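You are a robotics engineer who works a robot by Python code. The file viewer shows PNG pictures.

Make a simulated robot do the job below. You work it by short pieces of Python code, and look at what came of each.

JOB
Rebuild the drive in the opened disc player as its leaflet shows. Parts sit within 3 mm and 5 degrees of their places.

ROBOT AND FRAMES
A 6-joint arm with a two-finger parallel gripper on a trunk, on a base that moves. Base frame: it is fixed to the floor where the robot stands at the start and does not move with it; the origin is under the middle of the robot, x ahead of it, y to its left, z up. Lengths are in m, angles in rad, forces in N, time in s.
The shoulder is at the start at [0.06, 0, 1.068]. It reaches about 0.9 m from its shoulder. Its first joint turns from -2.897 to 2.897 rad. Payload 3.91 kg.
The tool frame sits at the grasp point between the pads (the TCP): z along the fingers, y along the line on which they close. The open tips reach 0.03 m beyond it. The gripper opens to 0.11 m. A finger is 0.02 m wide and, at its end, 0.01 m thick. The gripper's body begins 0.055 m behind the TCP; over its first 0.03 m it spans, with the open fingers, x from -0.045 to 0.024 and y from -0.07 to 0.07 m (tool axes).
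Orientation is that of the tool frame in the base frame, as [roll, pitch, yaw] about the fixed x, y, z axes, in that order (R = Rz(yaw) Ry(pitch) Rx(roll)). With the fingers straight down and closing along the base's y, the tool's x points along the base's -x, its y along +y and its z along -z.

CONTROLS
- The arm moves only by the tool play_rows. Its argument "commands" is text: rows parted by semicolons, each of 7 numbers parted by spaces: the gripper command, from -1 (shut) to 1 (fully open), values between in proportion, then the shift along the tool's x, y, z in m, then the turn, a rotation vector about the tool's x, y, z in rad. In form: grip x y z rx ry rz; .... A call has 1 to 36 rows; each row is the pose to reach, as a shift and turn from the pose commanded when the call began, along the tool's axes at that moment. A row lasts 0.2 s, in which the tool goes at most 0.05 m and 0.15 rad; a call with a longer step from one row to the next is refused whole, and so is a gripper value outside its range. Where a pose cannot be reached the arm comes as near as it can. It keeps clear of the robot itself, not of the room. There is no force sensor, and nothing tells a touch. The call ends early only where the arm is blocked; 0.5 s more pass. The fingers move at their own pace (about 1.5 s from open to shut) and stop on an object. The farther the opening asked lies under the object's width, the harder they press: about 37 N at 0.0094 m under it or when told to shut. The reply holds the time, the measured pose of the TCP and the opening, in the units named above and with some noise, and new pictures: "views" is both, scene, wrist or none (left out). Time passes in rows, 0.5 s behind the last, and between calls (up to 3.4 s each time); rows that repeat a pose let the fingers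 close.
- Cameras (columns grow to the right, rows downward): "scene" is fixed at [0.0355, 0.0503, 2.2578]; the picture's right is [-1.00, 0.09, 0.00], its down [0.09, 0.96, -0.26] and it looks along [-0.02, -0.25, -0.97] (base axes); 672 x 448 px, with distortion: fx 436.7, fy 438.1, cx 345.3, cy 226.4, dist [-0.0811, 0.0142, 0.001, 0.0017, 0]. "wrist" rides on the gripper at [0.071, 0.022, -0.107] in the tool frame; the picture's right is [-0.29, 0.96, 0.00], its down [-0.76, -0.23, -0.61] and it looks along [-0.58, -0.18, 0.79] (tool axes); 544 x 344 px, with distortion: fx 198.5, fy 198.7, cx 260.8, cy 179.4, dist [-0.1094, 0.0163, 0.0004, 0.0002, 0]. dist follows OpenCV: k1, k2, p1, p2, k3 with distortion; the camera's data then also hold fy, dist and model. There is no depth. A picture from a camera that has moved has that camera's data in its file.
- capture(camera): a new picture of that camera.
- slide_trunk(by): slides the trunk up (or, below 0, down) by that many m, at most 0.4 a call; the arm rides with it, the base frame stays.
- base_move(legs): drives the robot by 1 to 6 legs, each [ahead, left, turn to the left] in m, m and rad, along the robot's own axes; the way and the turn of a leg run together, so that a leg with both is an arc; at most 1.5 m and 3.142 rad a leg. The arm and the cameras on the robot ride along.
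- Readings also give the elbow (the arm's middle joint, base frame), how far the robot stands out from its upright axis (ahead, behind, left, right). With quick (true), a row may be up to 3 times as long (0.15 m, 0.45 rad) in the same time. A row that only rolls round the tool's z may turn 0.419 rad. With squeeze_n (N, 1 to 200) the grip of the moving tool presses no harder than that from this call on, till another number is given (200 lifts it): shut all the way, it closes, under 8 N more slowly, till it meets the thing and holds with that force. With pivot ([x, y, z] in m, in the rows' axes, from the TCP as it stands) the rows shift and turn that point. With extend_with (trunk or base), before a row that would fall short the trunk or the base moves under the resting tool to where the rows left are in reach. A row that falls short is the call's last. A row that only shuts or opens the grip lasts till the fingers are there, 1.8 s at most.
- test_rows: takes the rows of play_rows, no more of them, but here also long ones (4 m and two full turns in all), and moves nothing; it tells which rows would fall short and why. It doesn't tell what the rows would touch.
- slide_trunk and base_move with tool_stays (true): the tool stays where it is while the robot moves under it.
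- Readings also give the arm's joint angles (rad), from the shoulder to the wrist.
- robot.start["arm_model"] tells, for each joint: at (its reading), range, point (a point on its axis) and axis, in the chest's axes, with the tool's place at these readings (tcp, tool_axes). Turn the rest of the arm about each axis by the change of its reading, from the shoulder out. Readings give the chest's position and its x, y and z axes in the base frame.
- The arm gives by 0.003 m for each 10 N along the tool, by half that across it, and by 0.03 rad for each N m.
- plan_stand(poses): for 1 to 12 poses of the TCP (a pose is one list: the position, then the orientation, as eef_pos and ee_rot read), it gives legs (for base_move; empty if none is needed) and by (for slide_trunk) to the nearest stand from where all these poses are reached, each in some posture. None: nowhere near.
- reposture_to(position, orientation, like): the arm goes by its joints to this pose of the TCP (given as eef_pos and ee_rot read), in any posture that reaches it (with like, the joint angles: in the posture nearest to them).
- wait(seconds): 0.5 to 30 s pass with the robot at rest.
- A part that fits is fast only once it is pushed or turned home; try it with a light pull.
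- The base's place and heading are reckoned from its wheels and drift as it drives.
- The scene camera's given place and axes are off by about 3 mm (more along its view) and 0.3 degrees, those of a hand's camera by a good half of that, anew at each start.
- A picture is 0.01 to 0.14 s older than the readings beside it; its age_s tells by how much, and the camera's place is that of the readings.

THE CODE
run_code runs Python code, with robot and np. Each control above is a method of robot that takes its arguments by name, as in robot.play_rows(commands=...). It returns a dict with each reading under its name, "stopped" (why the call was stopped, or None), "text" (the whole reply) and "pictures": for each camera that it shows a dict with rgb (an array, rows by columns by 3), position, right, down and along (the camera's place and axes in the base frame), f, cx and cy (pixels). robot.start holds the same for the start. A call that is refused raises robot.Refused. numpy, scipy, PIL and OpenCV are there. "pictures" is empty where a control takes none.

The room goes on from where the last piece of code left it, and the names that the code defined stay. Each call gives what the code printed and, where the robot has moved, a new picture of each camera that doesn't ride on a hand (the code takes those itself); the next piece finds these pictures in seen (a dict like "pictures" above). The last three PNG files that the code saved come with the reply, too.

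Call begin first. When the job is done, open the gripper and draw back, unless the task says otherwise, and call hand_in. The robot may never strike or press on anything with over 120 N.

Request:
begin()

```text
The code runs in /workdir/runs/start0.
time_s: 0.0
eef_pos: [0.2557, 0.2259, 1.0635]
ee_rot: [-3.141, 0.002, -3.139]
gripper_width: 0.11
joint angles: [-0.852, 0.091, 0.0, 1.895, 0.0, 1.155, 0.852]
elbow: [0.0617, 0.0024, 1.433]
trunk travel left (down, up): [-0.508, 0.082]
robot x, y, heading: [-0.0012, 0.001, -0.005]
stands out: [0.311, 0.296, 0.296, 0.296]
chest position: [-0.0001, 0.0008, 1.0671]
chest axes: [[1.0, 0.0, 0.0], [0.0, 1.0, -0.0008], [0.0, 0.0008, 1.0]]
at 0 s; pictures: scene
```

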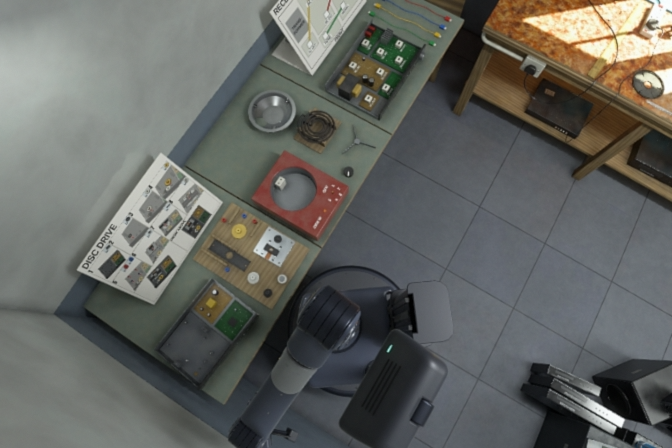

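```python
from PIL import Image
import json
s=robot.start
for k,v in s.items():
    if k!='pictures': print(k, v)
for k,p in s['pictures'].items():
    print(k,{a:b for a,b in p.items() if a!='rgb'})
im=Image.fromarray(s['pictures']['scene']['rgb'])
im.crop((60,130,330,420)).resize((1080,1160),Image.LANCZOS).save('a.png')
r=robot.capture(camera='wrist')
print(r['text'])
Image.fromarray(r['pictures']['wrist']['rgb']).resize((1088,688),Image.LANCZOS).save('b.png')
print({a:b for a,b in r['pictures']['wrist'].items() if a!='rgb'})
```

```text
stopped None
text time_s: 0.0
eef_pos: [0.2557, 0.2259, 1.0635]
ee_rot: [-3.141, 0.002, -3.139]
gripper_width: 0.11
joint angles: [-0.852, 0.091, 0.0, 1.895, 0.0, 1.155, 0.852]
elbow: [0.0617, 0.0024, 1.433]
trunk travel left (down, up): [-0.508, 0.082]
robot x, y, heading: [-0.0012, 0.001, -0.005]
stands out: [0.311, 0.296, 0.296, 0.296]
chest position: [-0.0001, 0.0008, 1.0671]
chest axes: [[1.0, 0.0, 0.0], [0.0, 1.0, -0.0008], [0.0, 0.0008, 1.0]]
time_s 0.0
eef_pos [0.2557, 0.2259, 1.0635]
ee_rot [-3.141, 0.002, -3.139]
gripper_width 0.11
joint angles [-0.852, 0.091, 0.0, 1.895, 0.0, 1.155, 0.852]
elbow [0.0617, 0.0024, 1.433]
trunk travel left (down, up) [-0.508, 0.082]
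robot x, y, heading [-0.0012, 0.001, -0.005]
stands out [0.311, 0.296, 0.296, 0.296]
chest position [-0.0001, 0.0008, 1.0671]
chest axes [[1.0, 0.0, 0.0], [0.0, 1.0, -0.0008], [0.0, 0.0008, 1.0]]
arm_model {'at': [-0.8512, 0.09006, 0.0, 1.89613, 0.0, 1.15523, 0.85102], 'range': [[-2.86234, 2.86234], [-1.46608, 2.05949], [0.0, 0.0], [0.03491, 2.6529], [-2.86234, 2.86234], [-2.00713, 2.00713], [-3.00197, 3.00197]], 'point': [[0.06, -0.0007, -0.1655], [0.06, -0.0008, 0.0002], [0.0665, 0.0065, 0.1089], [0.0619, 0.001, 0.3654], [0.1187, 0.066, 0.2946], [0.2565, 0.2233, 0.2025], [0.2565, 0.2233, 0.1325]], 'axis': [[0.0, 0.0008, -1.0], [-0.752, 0.6591, 0.0005], [0.0, 0.0, 0.0], [-0.752, 0.6591, 0.0005], [0.6031, 0.6884, -0.403], [-0.752, 0.6591, 0.0005], [0.0001, 0.0009, -1.0]], 'slides': [False, False, False, False, False, False, False], 'tcp': [0.2565, 0.2234, -0.0025], 'tool_axes': [[-1.0, -0.0001, -0.0001], [-0.0001, 1.0, 0.0009], [0.0001, 0.0009, -1.0]]}
scene {'position': array([0.0355, 0.0503, 2.2578]), 'right': array([-0.9961,  0.0883,  0.    ]), 'down': array([ 0.0854,  0.9631, -0.2554]), 'along': array([-0.0226, -0.2544, -0.9668]), 'f': 436.7, 'cx': 345.3, 'cy': 226.4, 'fy': 438.1, 'dist': array([-0.0811,  0.0142,  0.001 ,  0.0017,  0.    ]), 'model': 'radial', 'age_s': 0.101}
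wrist {'position': array([0.1865, 0.2481, 1.1718]), 'right': array([ 2.894e-01,  9.572e-01, -5.000e-04]), 'down': array([ 0.7596, -0.2293,  0.6086]), 'along': array([ 0.5825, -0.1765, -0.7934]), 'f': 198.5, 'cx': 260.8, 'cy': 179.4, 'fy': 198.7, 'dist': array([-0.1094,  0.0163,  0.0004,  0.0002,  0.    ]), 'model': 'radial', 'age_s': 0.024}
taken
{'position': array([0.1865, 0.2481, 1.1718]), 'right': array([ 2.894e-01,  9.572e-01, -5.000e-04]), 'down': array([ 0.7596, -0.2293,  0.6086]), 'along': array([ 0.5825, -0.1765, -0.7934]), 'f': 198.5, 'cx': 260.8, 'cy': 179.4, 'fy': 198.7, 'dist': array([-0.1094,  0.0163,  0.0004,  0.0002,  0.    ]), 'model': 'radial', 'age_s': 0.024}
at 0 s; pictures: a.png, b.png
```

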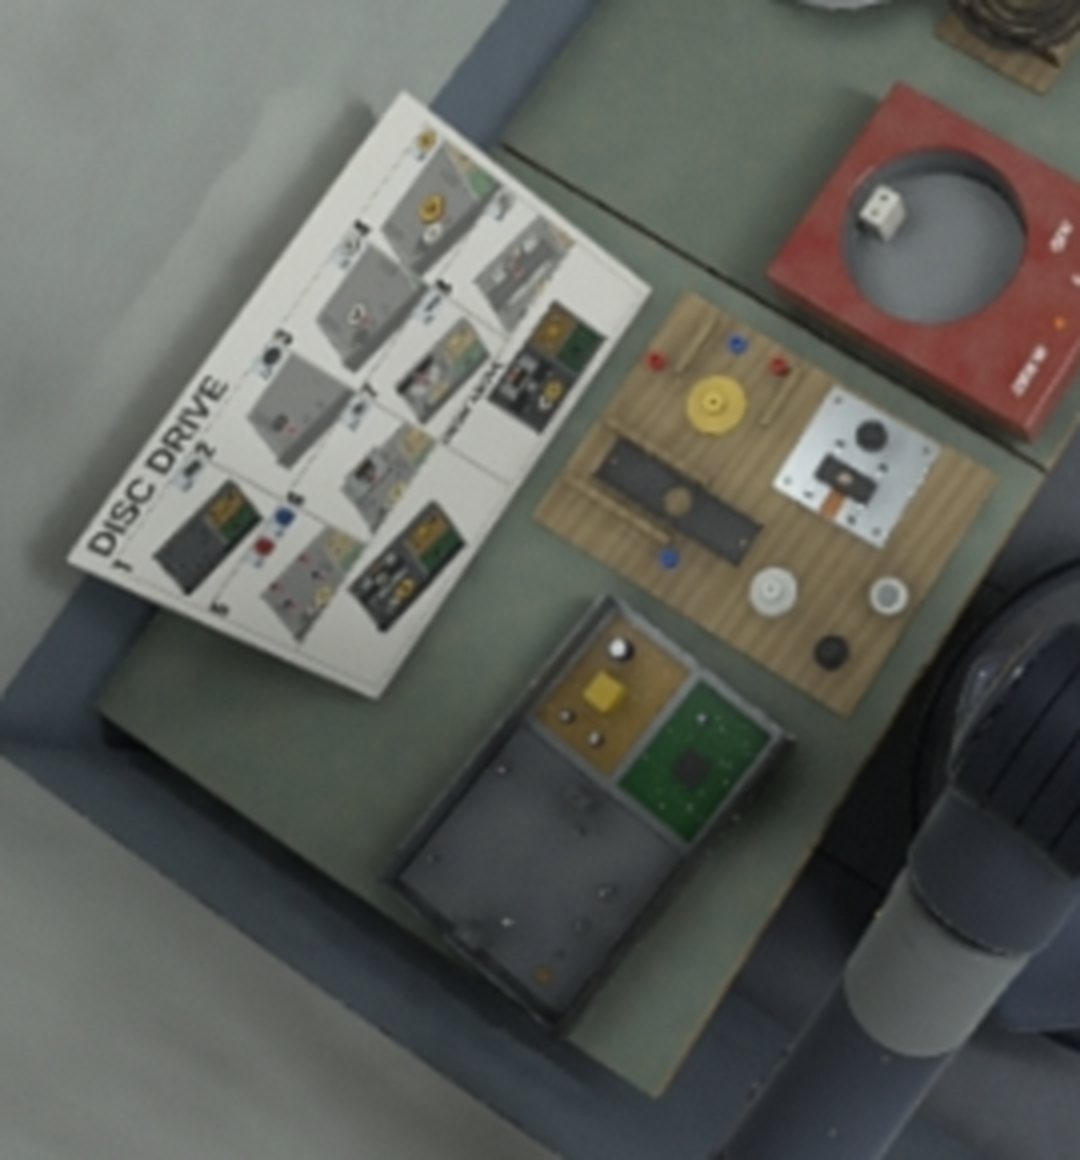

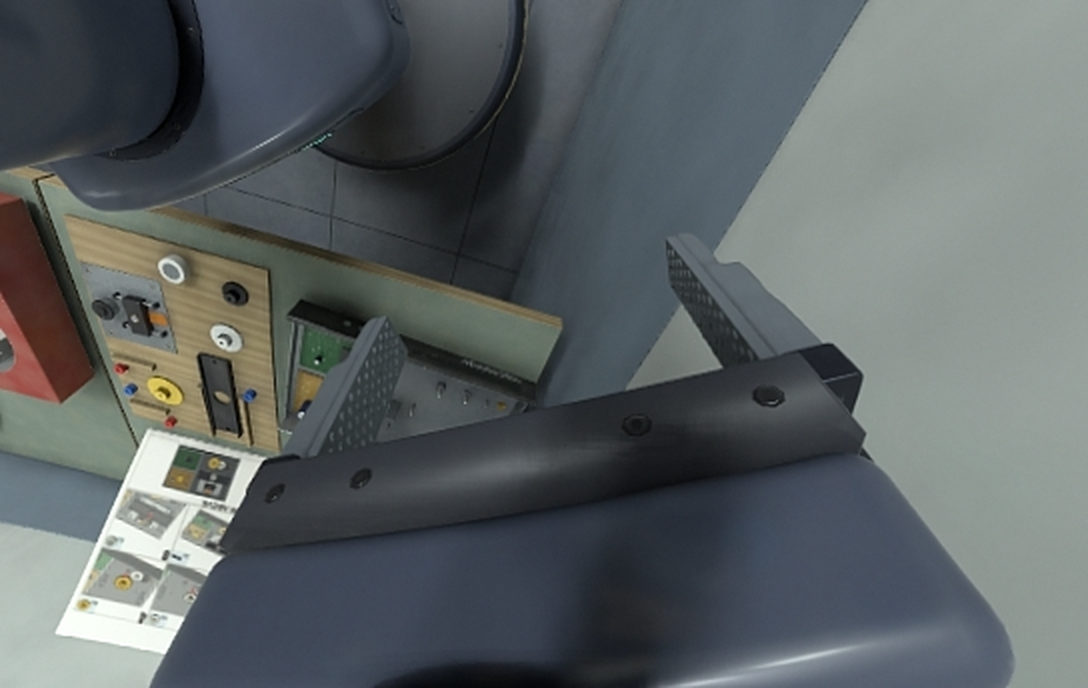

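```python
import cv2
from scipy.spatial.transform import Rotation as Rot
np.set_printoptions(precision=4,suppress=True,linewidth=150)
def Kof(p): return np.array([[p['f'],0,p['cx']],[0,p['fy'],p['cy']],[0,0,1.]])
def Rof(p): 
    M=np.array([p['right'],p['down'],p['along']]).T
    u,s_,vt=np.linalg.svd(M); return u@vt
def ray(p,uv):
    n=cv2.undistortPointsIter(np.array([[uv]],float),Kof(p),np.array(p['dist'],float),None,None,(cv2.TERM_CRITERIA_COUNT|cv2.TERM_CRITERIA_EPS,100,1e-9))[0,0]
    d=Rof(p)@np.array([n[0],n[1],1.]); return d/np.linalg.norm(d)
def onz(p,uv,z):
    d=ray(p,uv); o=np.array(p['position']); return o+d*(z-o[2])/d[2]
def proj(p,X):
    X=np.atleast_2d(np.array(X,float)); c=(X-p['position'])@Rof(p)
    x=c[:,0]/c[:,2]; y=c[:,1]/c[:,2]; k1,k2,p1,p2,k3=p['dist']; r2=x*x+y*y
    g=1+k1*r2+k2*r2*r2+k3*r2**3
    xd=x*g+2*p1*x*y+p2*(r2+2*x*x); yd=y*g+p1*(r2+2*y*y)+2*p2*x*y
    return np.stack([p['f']*xd+p['cx'],p['fy']*yd+p['cy']],1)
def tri(obs):
    A=np.zeros((3,3));b=np.zeros(3)
    for p,uv in obs:
        d=ray(p,uv);M=np.eye(3)-np.outer(d,d);A+=M;b+=M@p['position']
    X=np.linalg.solve(A,b)
    return X,[proj(p,X)[0]-uv for p,uv in obs]
S0=s['pictures']['scene'];W0=r['pictures']['wrist']
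def sc(x,y): return (60+(x+.5)/4-.5,130+(y+.5)/4-.5)
def wc(x,y): return ((x+.5)/2-.5,(y+.5)/2-.5)
for n,a,b in [('yellow',(715,402),(164,390)),('white',(772,590),(226,338)),('black',(830,652),(235,293)),('ring',(888,596),(173,268)),('corner',(657,1097),(561,318)),('leaf',(405,92),(56,632)),('leaf2',(652,290),(150,430)),('board',(850,716),(269,270))]:
    print(n,tri([(S0,sc(*a)),(W0,wc(*b))]))
```

```text
yellow (array([ 0.3762, -0.3583,  0.7803]), [array([ 0.0403, -0.0092]), array([0.0351, 0.0375])])
white (array([ 0.3318, -0.1886,  0.7813]), [array([-0.0197,  0.0046]), array([-0.0179, -0.0218])])
black (array([ 0.2843, -0.1321,  0.7798]), [array([ 0.1506, -0.0239]), array([0.1315, 0.1903])])
ring (array([ 0.2309, -0.1736,  0.7906]), [array([ 0.2356, -0.0107]), array([0.2013, 0.3248])])
corner (array([0.4542, 0.2181, 0.7399]), [array([-0.0749,  0.1543]), array([-0.1994, -0.056 ])])
leaf (array([ 0.5549, -0.5536,  1.0393]), [array([-0.6941,  0.2575]), array([-0.769 , -0.3956])])
leaf2 (array([ 0.4345, -0.4666,  0.7785]), [array([-0.9267,  0.2455]), array([-0.7865, -0.7452])])
board (array([ 0.2733, -0.0778,  0.7728]), [array([-0.4674,  0.0734]), array([-0.4001, -0.6238])])
at 0 s; pictures: none, as the robot has not moved
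```

```python
for n,a,z in [('LtopR',(405,92),1.039),('LtopL',(68,560),1.039),('LbotR',(652,290),.775),('LbotL',(378,698),.775),
  ('b1',(692,290),.773),('b2',(1000,482),.773),('b3',(850,716),.773),('b4',(532,516),.773),
  ('p1',(607,596),.81),('p2',(794,738),.81),('p3',(556,1030),.81),('p4',(388,878),.81),('corner',(657,1097),.76),('edge',(1048,468),.76)]:
    print(n,onz(S0,sc(*a),z))
import inspect
print([m for m in dir(robot) if not m.startswith('_')])
R_=[]
for i in range(5):
    r=robot.wait(seconds=0.5); print(r['eef_pos'],r['ee_rot'],r['gripper_width'],r['robot x, y, heading'],r['chest position'])
```

```text
LtopR [ 0.5528 -0.5544  1.039 ]
LtopL [ 0.7976 -0.2109  1.039 ]
LbotR [ 0.4321 -0.4685  0.775 ]
LbotL [ 0.6764 -0.1252  0.775 ]
b1 [ 0.3963 -0.4659  0.773 ]
b2 [ 0.1317 -0.2668  0.773 ]
b3 [ 0.2717 -0.0779  0.773 ]
b4 [ 0.542  -0.2722  0.773 ]
p1 [ 0.4656 -0.1906  0.81  ]
p2 [ 0.3127 -0.0607  0.81  ]
p3 [0.5143 0.1535 0.81  ]
p4 [0.6516 0.0255 0.81  ]
corner [0.4484 0.2154 0.76  ]
edge [ 0.0897 -0.2783  0.76  ]
['Refused', 'start']
[0.2556, 0.2257, 1.0631] [-3.139, 0.002, -3.139] 0.11 [-0.0012, 0.001, -0.005] [-0.0001, 0.0008, 1.0671]
[0.2556, 0.2257, 1.0632] [-3.139, 0.002, -3.139] 0.11 [-0.0012, 0.001, -0.005] [-0.0001, 0.0008, 1.0671]
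[0.2556, 0.2258, 1.0632] [-3.139, 0.002, -3.139] 0.11 [-0.0012, 0.001, -0.005] [-0.0001, 0.0008, 1.0671]
[0.2556, 0.2257, 1.0632] [-3.139, 0.002, -3.139] 0.11 [-0.0012, 0.001, -0.005] [-0.0001, 0.0008, 1.0671]
[0.2556, 0.2257, 1.0632] [-3.139, 0.002, -3.139] 0.11 [-0.0012, 0.001, -0.005] [-0.0001, 0.0008, 1.0671]
at 3 s; pictures: scene
```

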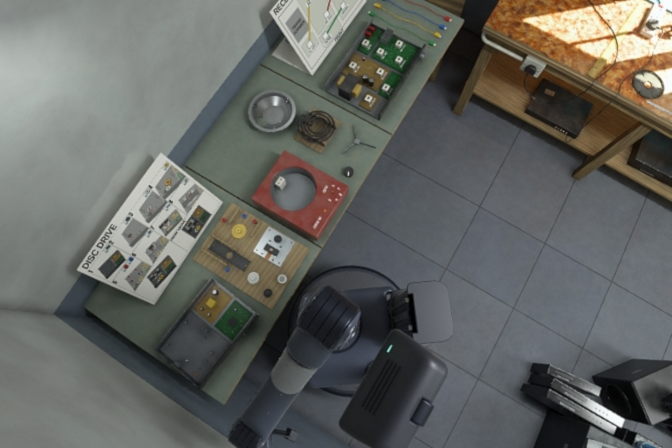

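```python
PSI=np.radians(-36.0)
RB=Rot.from_euler('z',PSI).as_matrix()   # bench -> base
def B2W(q): return RB@np.array(q,float)
def W2B(x): return RB.T@np.array(x,float)
print('wall',W2B(onz(W0,wc(618,10),0)),W2B(onz(W0,wc(520,280),0)))
R0=np.diag([-1.,1,-1])
def ori(yaw=0,tilt=0,roll=0):
    # bench-frame: yaw (deg) of look direction, tilt (deg) fingers outward, roll about tool z
    return RB@Rot.from_euler('z',yaw,degrees=True).as_matrix()@Rot.from_euler('y',-tilt,degrees=True).as_matrix()@R0@Rot.from_euler('z',roll,degrees=True).as_matrix()
ST={'last':r,'grip':1.0}
def cur():
    r=ST['last']; return np.array(r['eef_pos']),Rot.from_euler('xyz',r['ee_rot']).as_matrix()
def fmt(rows): return '; '.join(' '.join('%.5f'%x for x in row) for row in rows)
def play(rows,**kw):
    r=robot.play_rows(commands=fmt(rows),**kw); ST['last']=r; ST['grip']=rows[-1][0]
    if r['stopped']: print('STOPPED',r['stopped'])
    return r
def mkrows(P,Rm,speed=0.04,rs=0.12,grip=None,hold=0):
    p,R=cur(); g=ST['grip'] if grip is None else grip
    d=R.T@(P-p); rv=Rot.from_matrix(R.T@Rm).as_rotvec()
    n=int(max(1,np.ceil(np.linalg.norm(d)/speed),np.ceil(np.linalg.norm(rv)/rs)))
    return [[g,*(d*i/n),*(rv*i/n)] for i in range(1,n+1)]+[[g,*d,*rv]]*hold
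def go(q,Rm=None,speed=0.04,rs=0.12,grip=None,fix=0,**kw):
    P=B2W(q)
    if Rm is None: Rm=cur()[1]
    while True:
        rows=mkrows(P,Rm,speed,rs,grip,hold=1)
        r=play(rows[:36],**kw)
        if r['stopped'] or len(rows)<=36: break
    for i in range(fix):
        if r['stopped']: break
        r=play(mkrows(P,Rm,speed,rs,grip,hold=1),**kw)
    return r
def where():
    p,R=cur(); r=ST['last']; Rb=RB.T@R
    print('tcp',W2B(p),'zax',Rb[:,2],'yaw %.2f'%np.degrees(np.arctan2(-Rb[1,0],-Rb[0,0])),'w',r['gripper_width'],'j',r['joint angles'],'t',r['time_s'])
PICS={}
def snap(name,n=1):
    ims=[]
    for i in range(n):
        r=robot.capture(camera='wrist'); p=dict(r['pictures']['wrist']); ims.append(p['rgb'].astype(np.float32))
    p['rgb']=np.mean(ims,0); p['tcp'],p['R']=cur(); p['w']=ST['last']['gripper_width']
    PICS[name]=p; return p
def u8(a): return np.clip(a+.5,0,255).astype(np.uint8)
def show(p,fn,k=2,box=None,rot=0):
    im=Image.fromarray(u8(p['rgb']))
    if box: im=im.crop(box)
    im=im.resize((im.width*k,im.height*k),Image.BICUBIC)
    if rot: im=im.rotate(rot,expand=True)
    im.save(fn)
where()
print(robot.test_rows(commands=fmt(mkrows(B2W([0.36,0.1,1.06]),ori(0,0),speed=1,rs=3)))['text'])
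r=go([0.36,0.15,1.07],ori(0,0)); where()
r=go([0.52,0.09,1.03],ori(0,50)); where()
p=snap('L0'); show(p,'a.png',2,rot=180)
```

```text
wall [-0.1986  0.4778  0.    ] [0.551  0.4924 0.    ]
tcp [0.0741 0.3328 1.0632] zax [ 0.0031 -0.0009 -1.    ] yaw 36.15 w 0.11 j [-0.852, 0.091, 0.0, 1.897, 0.0, 1.155, 0.852] t 2.5
every row is in reach
tcp [0.3607 0.1496 1.0692] zax [-0.002   0.0026 -1.    ] yaw -0.13 w 0.11 j [0.283, 0.175, 0.0, 1.787, 0.005, 1.18, 0.347] t 4.9
tcp [0.5143 0.0924 1.0318] zax [ 0.742   0.0024 -0.6704] yaw -0.02 w 0.11 j [0.452, 0.339, 0.0, 1.983, -1.639, 0.127, 1.759] t 7.3
at 7 s; pictures: scene, a.png
```

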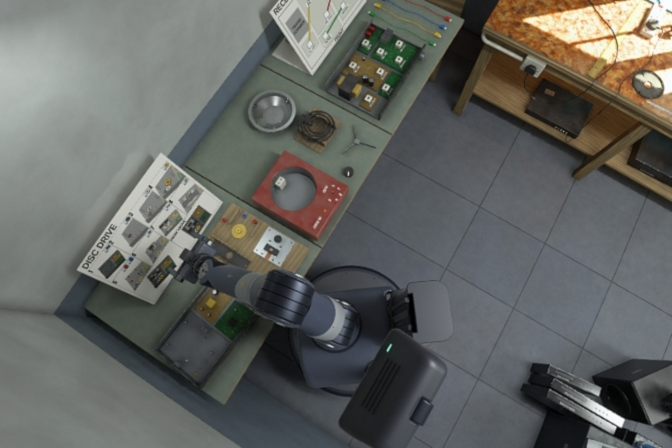

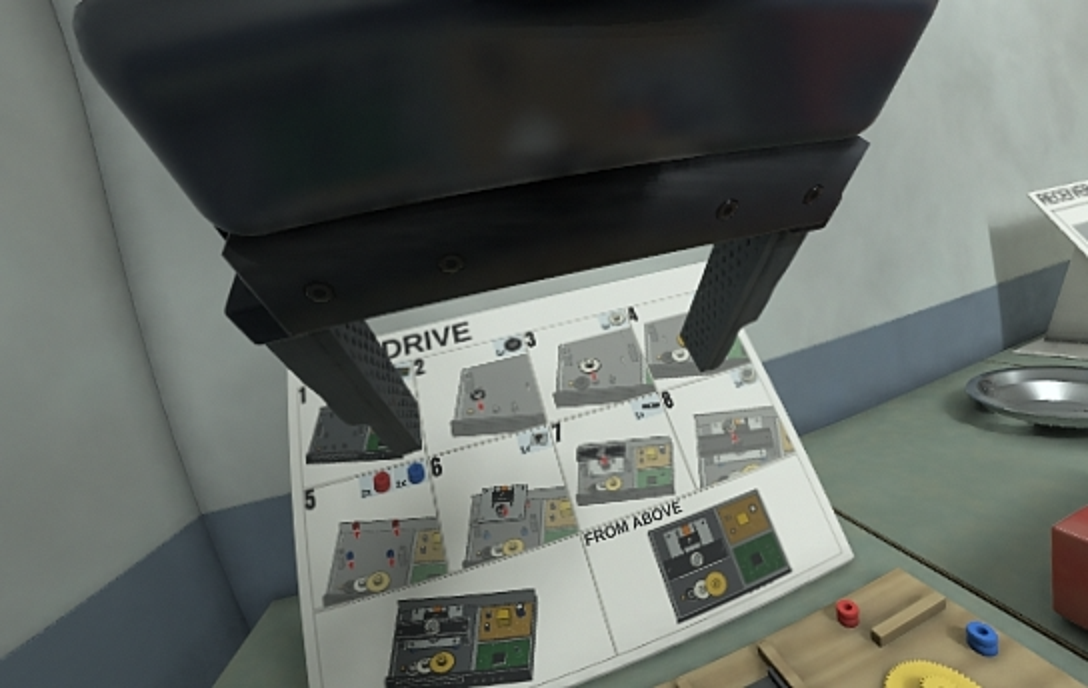

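```python
LO=np.array([0.623,0.296,0.775]); LS=np.array([0.49,0,0.872]); LS/=np.linalg.norm(LS); LX=np.array([0,-1.,0]); LN=np.array([-LS[2],0,LS[0]])
def rect(p,O,ex,ey,w,h,res):
    # O top-left (bench), ex right, ey down
    xs=(np.arange(int(w/res))+.5)*res; ys=(np.arange(int(h/res))+.5)*res
    X,Y=np.meshgrid(xs,ys); Q=O+X[...,None]*ex+Y[...,None]*ey
    uv=proj(p,Q.reshape(-1,3)@RB.T).reshape(*X.shape,2).astype(np.float32)
    return cv2.remap(np.asarray(p['rgb'],np.float32),uv[...,0],uv[...,1],cv2.INTER_LANCZOS4)
def leaf(p,x0,s1,w,h,res): return rect(p,LO+LX*x0+LS*s1,LX,-LS,w,h,res)
Image.fromarray(u8(leaf(PICS['L0'],-0.02,0.32,0.46,0.34,0.0004))).save('a.png')
CAM=np.array([0.071,0.022,-0.107])
def leafpose(x,s_,tilt=42,gap=0.03,ang=11):
    Rb=RB.T@ori(0,tilt); T=LO+LX*x+LS*s_
    d=Rb@np.array([-np.sin(np.radians(ang)),-0.10,np.cos(np.radians(ang))]); d/=np.linalg.norm(d)
    for D in np.arange(0.1,0.4,0.001):
        tcp=T-d*D-Rb@CAM
        if min((tcp+Rb@np.array([a,0,0.03])-LO)@LN for a in(-.01,.01))>gap: break
    return tcp,D
for x,s_ in [(0.31,0.055),(0.1,0.055),(0.05,0.15),(0.05,0.24)]: print(leafpose(x,s_))
q,D=leafpose(0.31,0.06)
r=go(q+LN*0.06,ori(0,42)); where()
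r=go(q,ori(0,42),speed=0.02); where()
p=snap('La',4); show(p,'b.png',2,rot=180)
Image.fromarray(u8(leaf(p,0.21,0.13,0.21,0.14,0.0002))).save('c.png')
```

```text
(array([ 0.6241, -0.0172,  0.9041]), np.float64(0.18900000000000008))
(array([0.6241, 0.1928, 0.9041]), np.float64(0.18900000000000008))
(array([0.6706, 0.2428, 0.9869]), np.float64(0.18900000000000008))
(array([0.7147, 0.2428, 1.0654]), np.float64(0.18900000000000008))
tcp [0.5458 0.0351 0.9851] zax [ 0.7039 -0.0158 -0.7101] yaw -0.02 w 0.11 j [0.621, 0.504, 0.0, 1.904, -2.735, 0.052, 2.74] t 9.0
tcp [0.5614 0.0266 0.9712] zax [ 0.6982 -0.0213 -0.7156] yaw 0.27 w 0.11 j [0.641, 0.564, 0.0, 1.855, -2.866, 0.051, 2.855] t 9.7
at 10 s; pictures: scene, a.png, b.png, c.png
```

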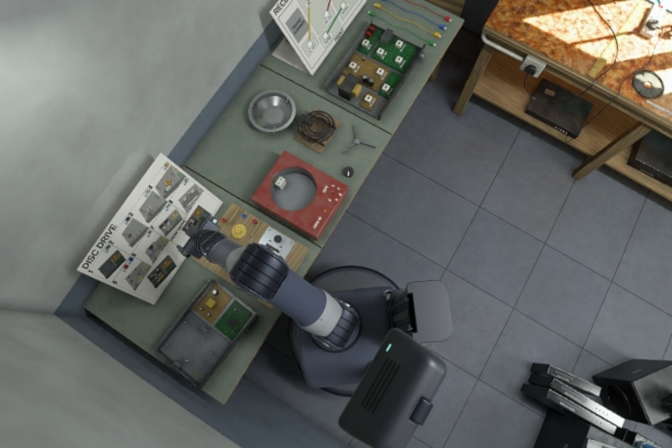

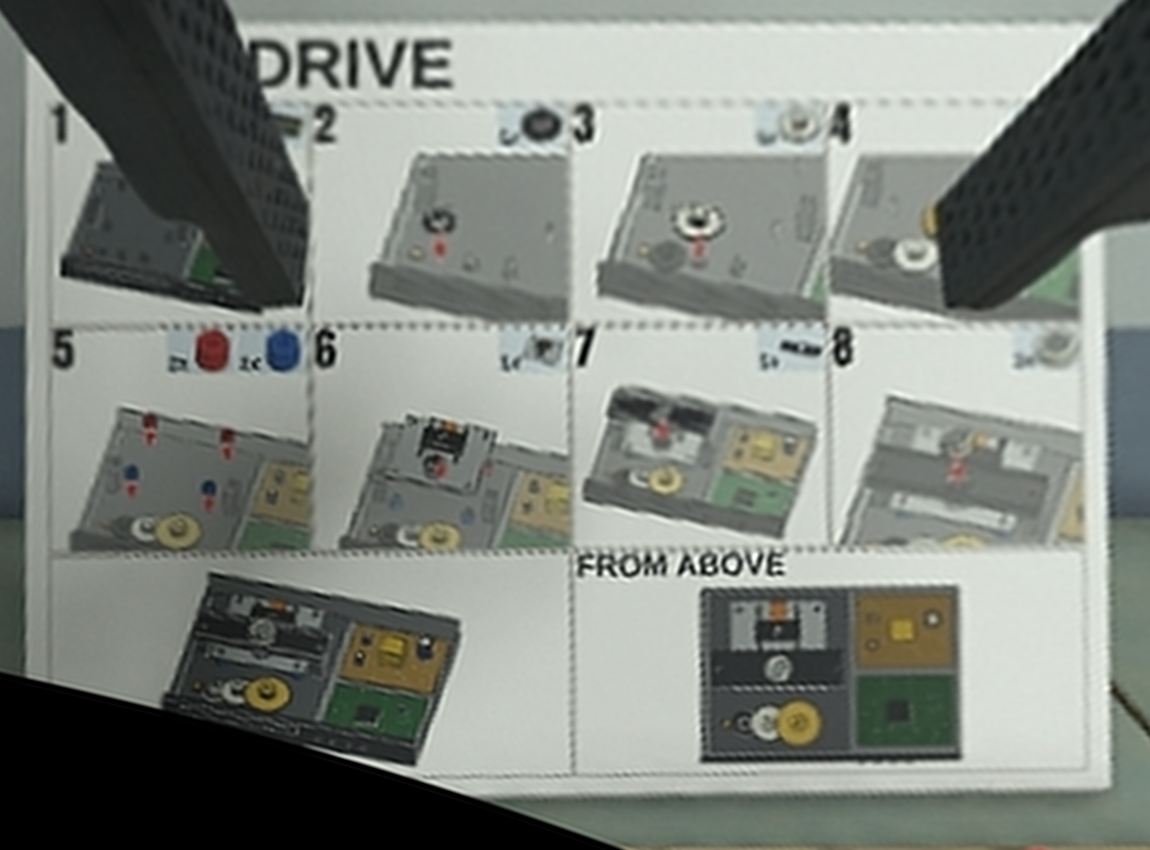

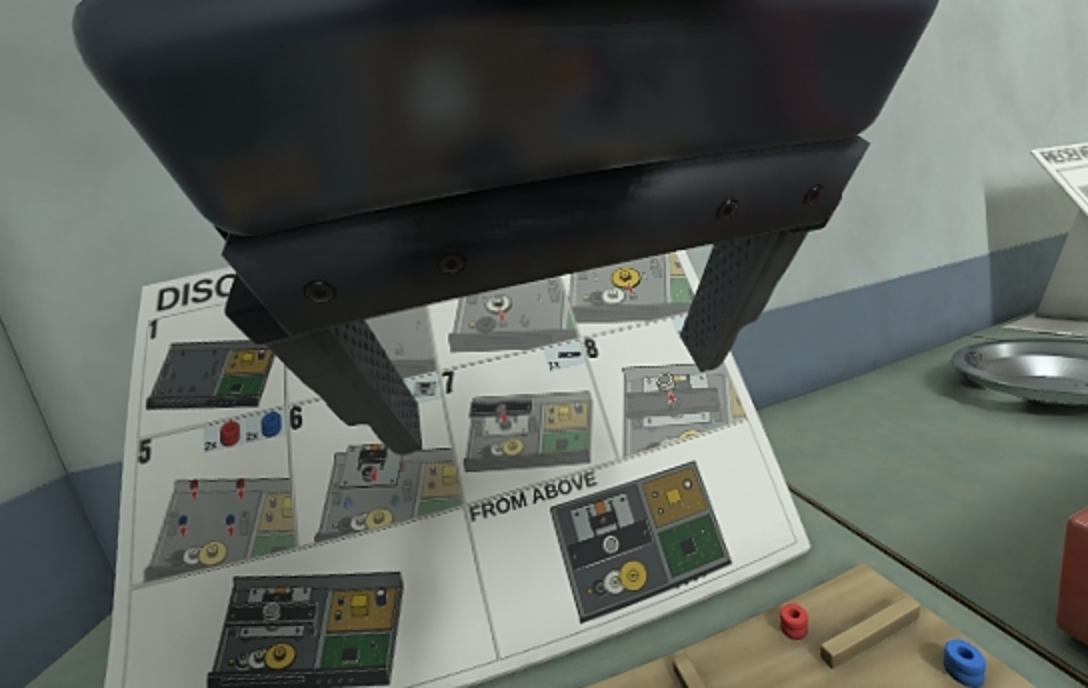

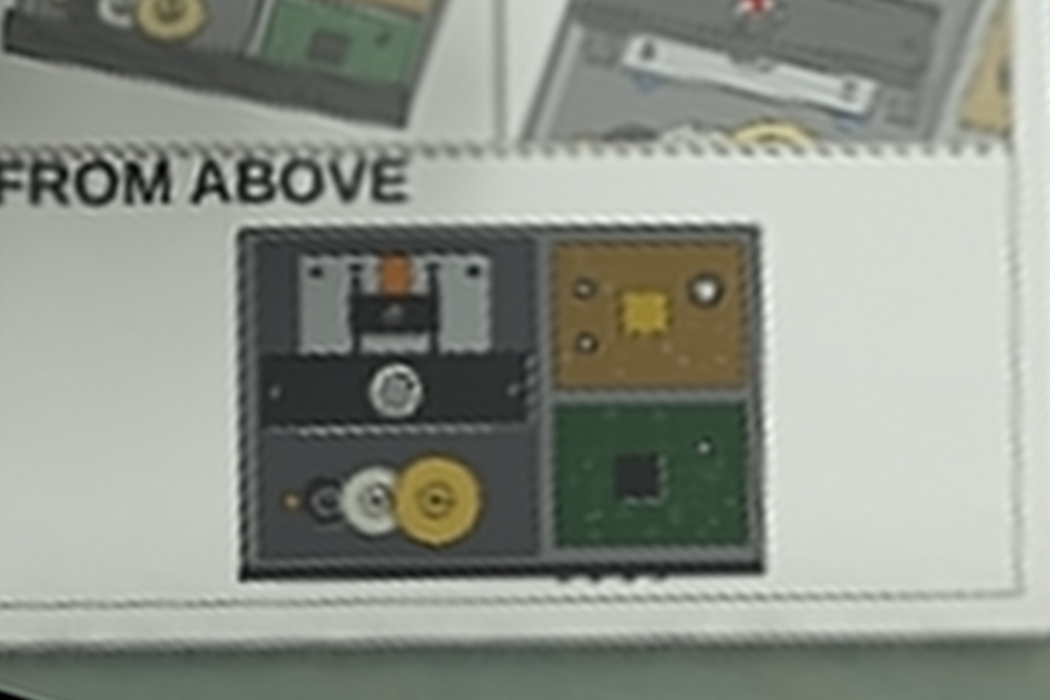

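```python
print(ST['last']['text'])
r=go([0.47,0.07,1.05],ori(0,35)); where()
def repost(q,Rm,like=None):
    kw=dict(position=[float(x) for x in B2W(q)],orientation=[float(x) for x in Rot.from_matrix(Rm).as_euler('xyz')])
    if like is not None: kw['like']=like
    r=robot.reposture_to(**kw); ST['last']=r
    if r['stopped']: print('STOPPED',r['stopped'])
    return r
r=repost([0.55,0.05,1.04],ori(0,62),[0.55,0.35,0,2.0,0,-0.3,0]); where()
for x,s_ in [(0.31,0.055),(0.1,0.055),(0.05,0.15),(0.05,0.24)]: print(leafpose(x,s_,60,0.025,8))
```

```text
time_s: 9.7
eef_pos: [0.4698, -0.3085, 0.9712]
ee_rot: [-3.117, 0.773, 2.518]
gripper_width: 0.11
joint angles: [0.641, 0.564, 0.0, 1.855, -2.866, 0.051, 2.855]
elbow: [0.196, -0.1005, 1.3914]
out of reach, approached as far as the arm can: row 2 (row 2: joint 4 at its end (1 is at the shoulder); short by 0.014 m and 0.017 rad)
joints allow a turn about the tool's z of: [0.524, -5.76]
trunk travel left (down, up): [-0.507, 0.083]
robot x, y, heading: [-0.0012, 0.001, -0.005]
stands out: [0.53, 0.296, 0.296, 0.377]
chest position: [0.0006, 0.0001, 1.0668]
chest axes: [[1.0, 0.0, -0.0005], [0.0, 1.0, 0.0002], [0.0005, -0.0002, 1.0]]
tcp [0.5509 0.032  0.9804] zax [ 0.6889 -0.0124 -0.7248] yaw 0.10 w 0.11 j [0.632, 0.525, 0.0, 1.878, -2.731, 0.026, 2.728] t 11.0
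tcp [0.5512 0.0517 1.0387] zax [ 0.882   0.0035 -0.4713] yaw 0.33 w 0.11 j [0.583, 0.429, 0.0, 2.0, 0.101, -0.368, -0.075] t 15.1
(array([ 0.625 , -0.0195,  0.8928]), np.float64(0.16600000000000006))
(array([0.625 , 0.1905, 0.8928]), np.float64(0.16600000000000006))
(array([0.6715, 0.2405, 0.9756]), np.float64(0.16600000000000006))
(array([0.7156, 0.2405, 1.0541]), np.float64(0.16600000000000006))
at 15 s; pictures: scene
```

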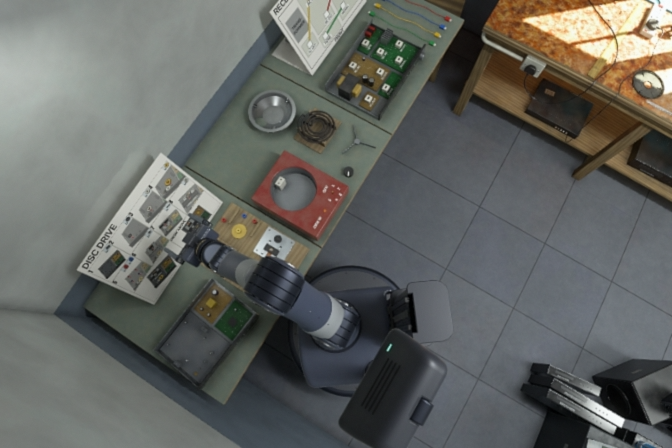

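```python
p=snap('Lb',3)
def g(a): return cv2.cvtColor(u8(a),cv2.COLOR_RGB2GRAY)
def match_plane(names,pts,half=0.02,res=0.0004):
    out=[]
    for x,s_ in pts:
        ref=g(leaf(PICS[names[0]],x-half,s_+half,2*half,2*half,res)); obs=[(PICS[names[0]],proj(PICS[names[0]],B2W(LO+LX*x+LS*s_))[0])]
        sc_=[]
        for n in names[1:]:
            H=half+0.012
            im=g(leaf(PICS[n],x-H,s_+H,2*H,2*H,res)); m=cv2.matchTemplate(im,ref,cv2.TM_CCOEFF_NORMED)
            _,mx,_,(i,j)=cv2.minMaxLoc(m); sc_.append(round(mx,2))
            if mx>0.75: obs.append((PICS[n],proj(PICS[n],B2W(LO+LX*(x-0.012+i*res)+LS*(s_+0.012-j*res)))[0]))
        if len(obs)>1:
            X,e=tri(obs); X=W2B(X); print(x,s_,sc_,X,'off plane %.4f'%((X-LO)@LN),np.abs(e).max().round(2))
match_plane(['L0','La','Lb'],[(0.3,0.06),(0.33,0.05),(0.1,0.06),(0.05,0.13),(0.26,0.14),(0.36,0.14),(0.26,0.23),(0.15,0.13)])
show(p,'a.png',2,rot=180)
```

```text
0.3 0.06 [0.94, 0.55] [0.6408 0.0011 0.8363] off plane 0.0145 0.56
0.33 0.05 [0.96, 0.76] [ 0.6364 -0.0276  0.8281] off plane 0.0143 0.4
0.1 0.06 [0.92, 0.0] [0.6414 0.1928 0.8358] off plane 0.0137 0.61
0.05 0.13 [0.91, 0.35] [0.675  0.2411 0.8941] off plane 0.0130 0.51
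0.26 0.14 [0.9, 0.9] [0.6823 0.0387 0.9013] off plane 0.0102 0.48
0.36 0.14 [0.91, 0.94] [ 0.6856 -0.06    0.9   ] off plane 0.0067 0.41
0.26 0.23 [0.35, 0.92] [0.7209 0.0395 0.9783] off plane 0.0143 0.28
0.15 0.13 [0.89, 0.86] [0.6759 0.145  0.8937] off plane 0.0120 0.58
at 15 s; pictures: a.png
```

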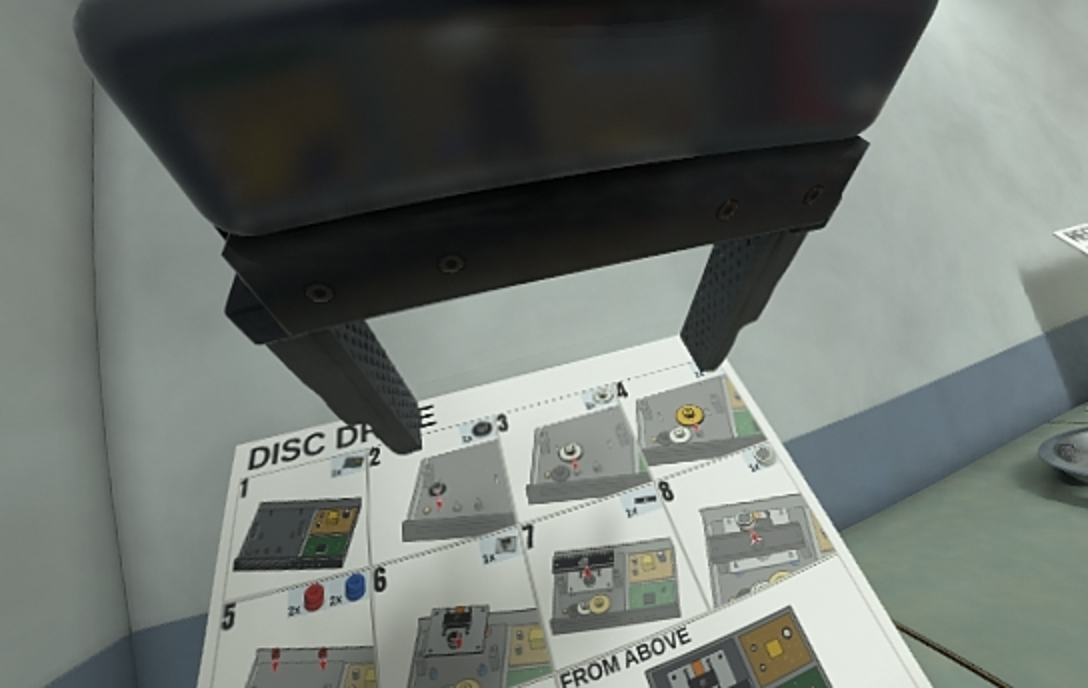

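```python
LO=LO+0.013*LN
def lookleaf(name,x,s_):
    q,D=leafpose(x,s_,60,0.025,10)
    r=go(q,ori(0,60),speed=0.025); 
    assert 'out of reach' not in r['text'], r['text']
    robot.wait(seconds=0.5); ST['last']=robot.wait(seconds=0.5)
    where(); return snap(name,3)
q,D=leafpose(0.31,0.225,60,0.06,10); go(q,ori(0,60))
p=lookleaf('T34',0.31,0.225); Image.fromarray(u8(leaf(p,0.205,0.28,0.215,0.10,0.00015))).save('a.png')
p=lookleaf('T12',0.11,0.225); Image.fromarray(u8(leaf(p,0.005,0.28,0.215,0.10,0.00015))).save('b.png')
p=lookleaf('T56',0.11,0.14); Image.fromarray(u8(leaf(p,0.005,0.19,0.215,0.10,0.00015))).save('c.png')
```

```text
tcp [ 0.6947 -0.0184  1.0425] zax [ 0.8699 -0.0002 -0.4932] yaw 0.16 w 0.11 j [0.745, 0.709, 0.0, 1.482, -0.777, -0.143, 0.712] t 18.5
tcp [0.6951 0.1801 1.0432] zax [ 0.8654 -0.0047 -0.501 ] yaw -0.07 w 0.11 j [0.33, 0.745, 0.0, 1.403, 1.442, -0.262, -1.283] t 22.3
tcp [0.653  0.1792 0.9688] zax [ 0.8659 -0.0036 -0.5002] yaw -0.13 w 0.11 j [0.302, 0.815, 0.0, 1.583, 0.812, -0.396, -0.602] t 24.5
at 25 s; pictures: scene, a.png, b.png, c.png
```

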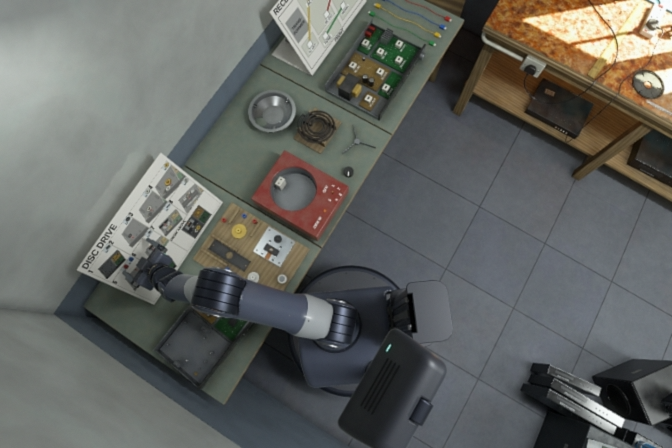

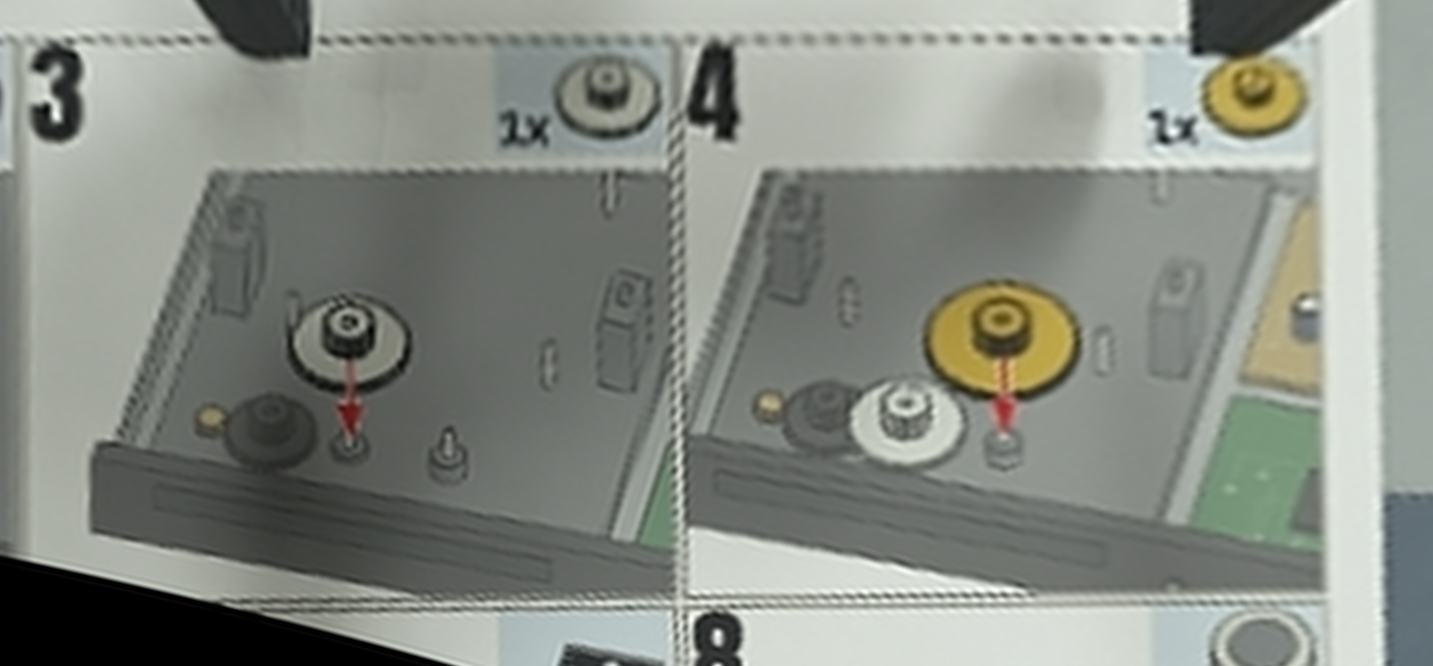

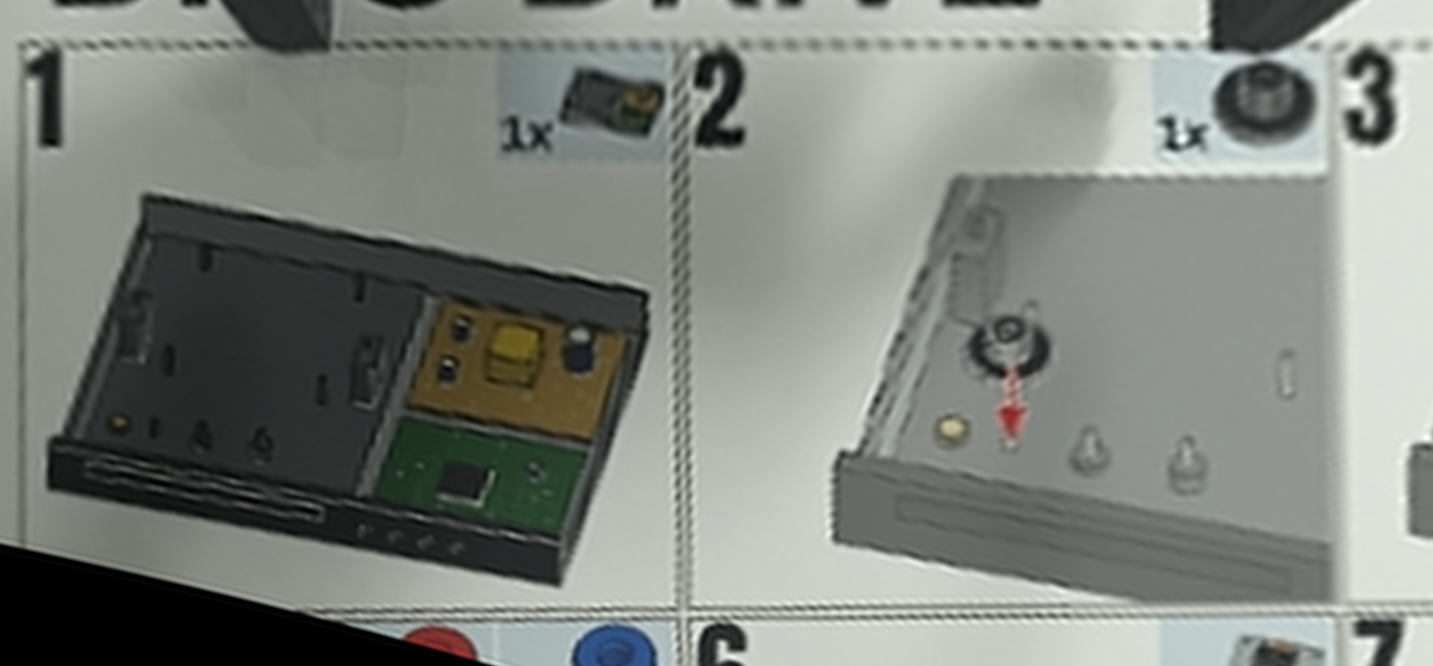

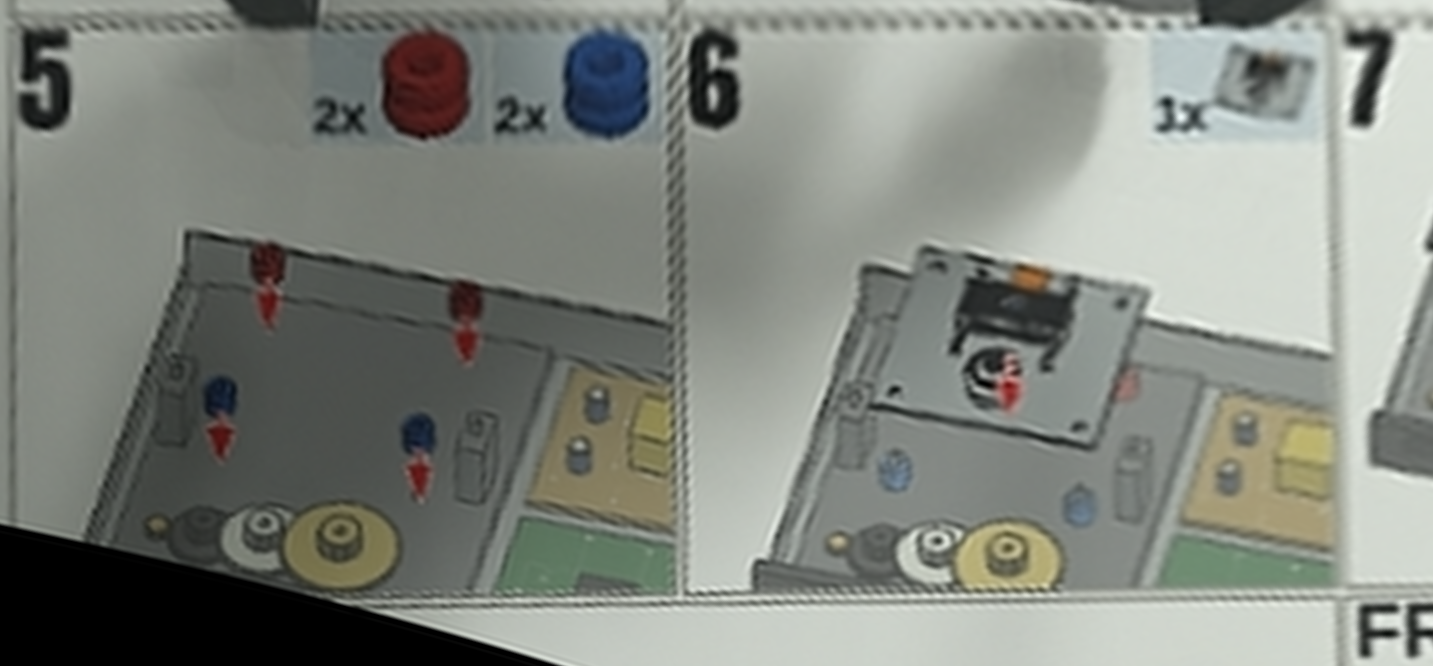

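```python
p=lookleaf('T78',0.31,0.14); Image.fromarray(u8(leaf(p,0.205,0.195,0.215,0.10,0.00015))).save('a.png')
p=lookleaf('TA',0.31,0.06); Image.fromarray(u8(leaf(p,0.235,0.105,0.15,0.10,0.00012))).save('b.png')
p=lookleaf('TB',0.125,0.068); Image.fromarray(u8(leaf(p,0.035,0.105,0.15,0.10,0.00012))).save('c.png')
r=go([0.56,0.12,1.03],ori(0,60)); where()
```

```text
tcp [ 0.6543 -0.0183  0.9651] zax [ 0.8659  0.0081 -0.5002] yaw 0.50 w 0.11 j [0.756, 0.787, 0.0, 1.653, -0.339, -0.361, 0.25] t 28.3
tcp [ 0.6139 -0.0201  0.899 ] zax [ 0.8659  0.0022 -0.5002] yaw 0.04 w 0.11 j [0.77, 0.904, 0.0, 1.773, -0.22, -0.59, 0.112] t 30.4
tcp [0.6181 0.1658 0.9061] zax [ 0.8654 -0.0002 -0.501 ] yaw -0.19 w 0.11 j [0.305, 0.911, 0.0, 1.702, 0.543, -0.56, -0.304] t 33.9
tcp [0.5593 0.1202 1.0289] zax [ 0.8654 -0.0002 -0.501 ] yaw -0.19 w 0.11 j [0.38, 0.482, 0.0, 1.93, 0.63, -0.368, -0.469] t 35.4
at 35 s; pictures: scene, a.png, b.png, c.png
```

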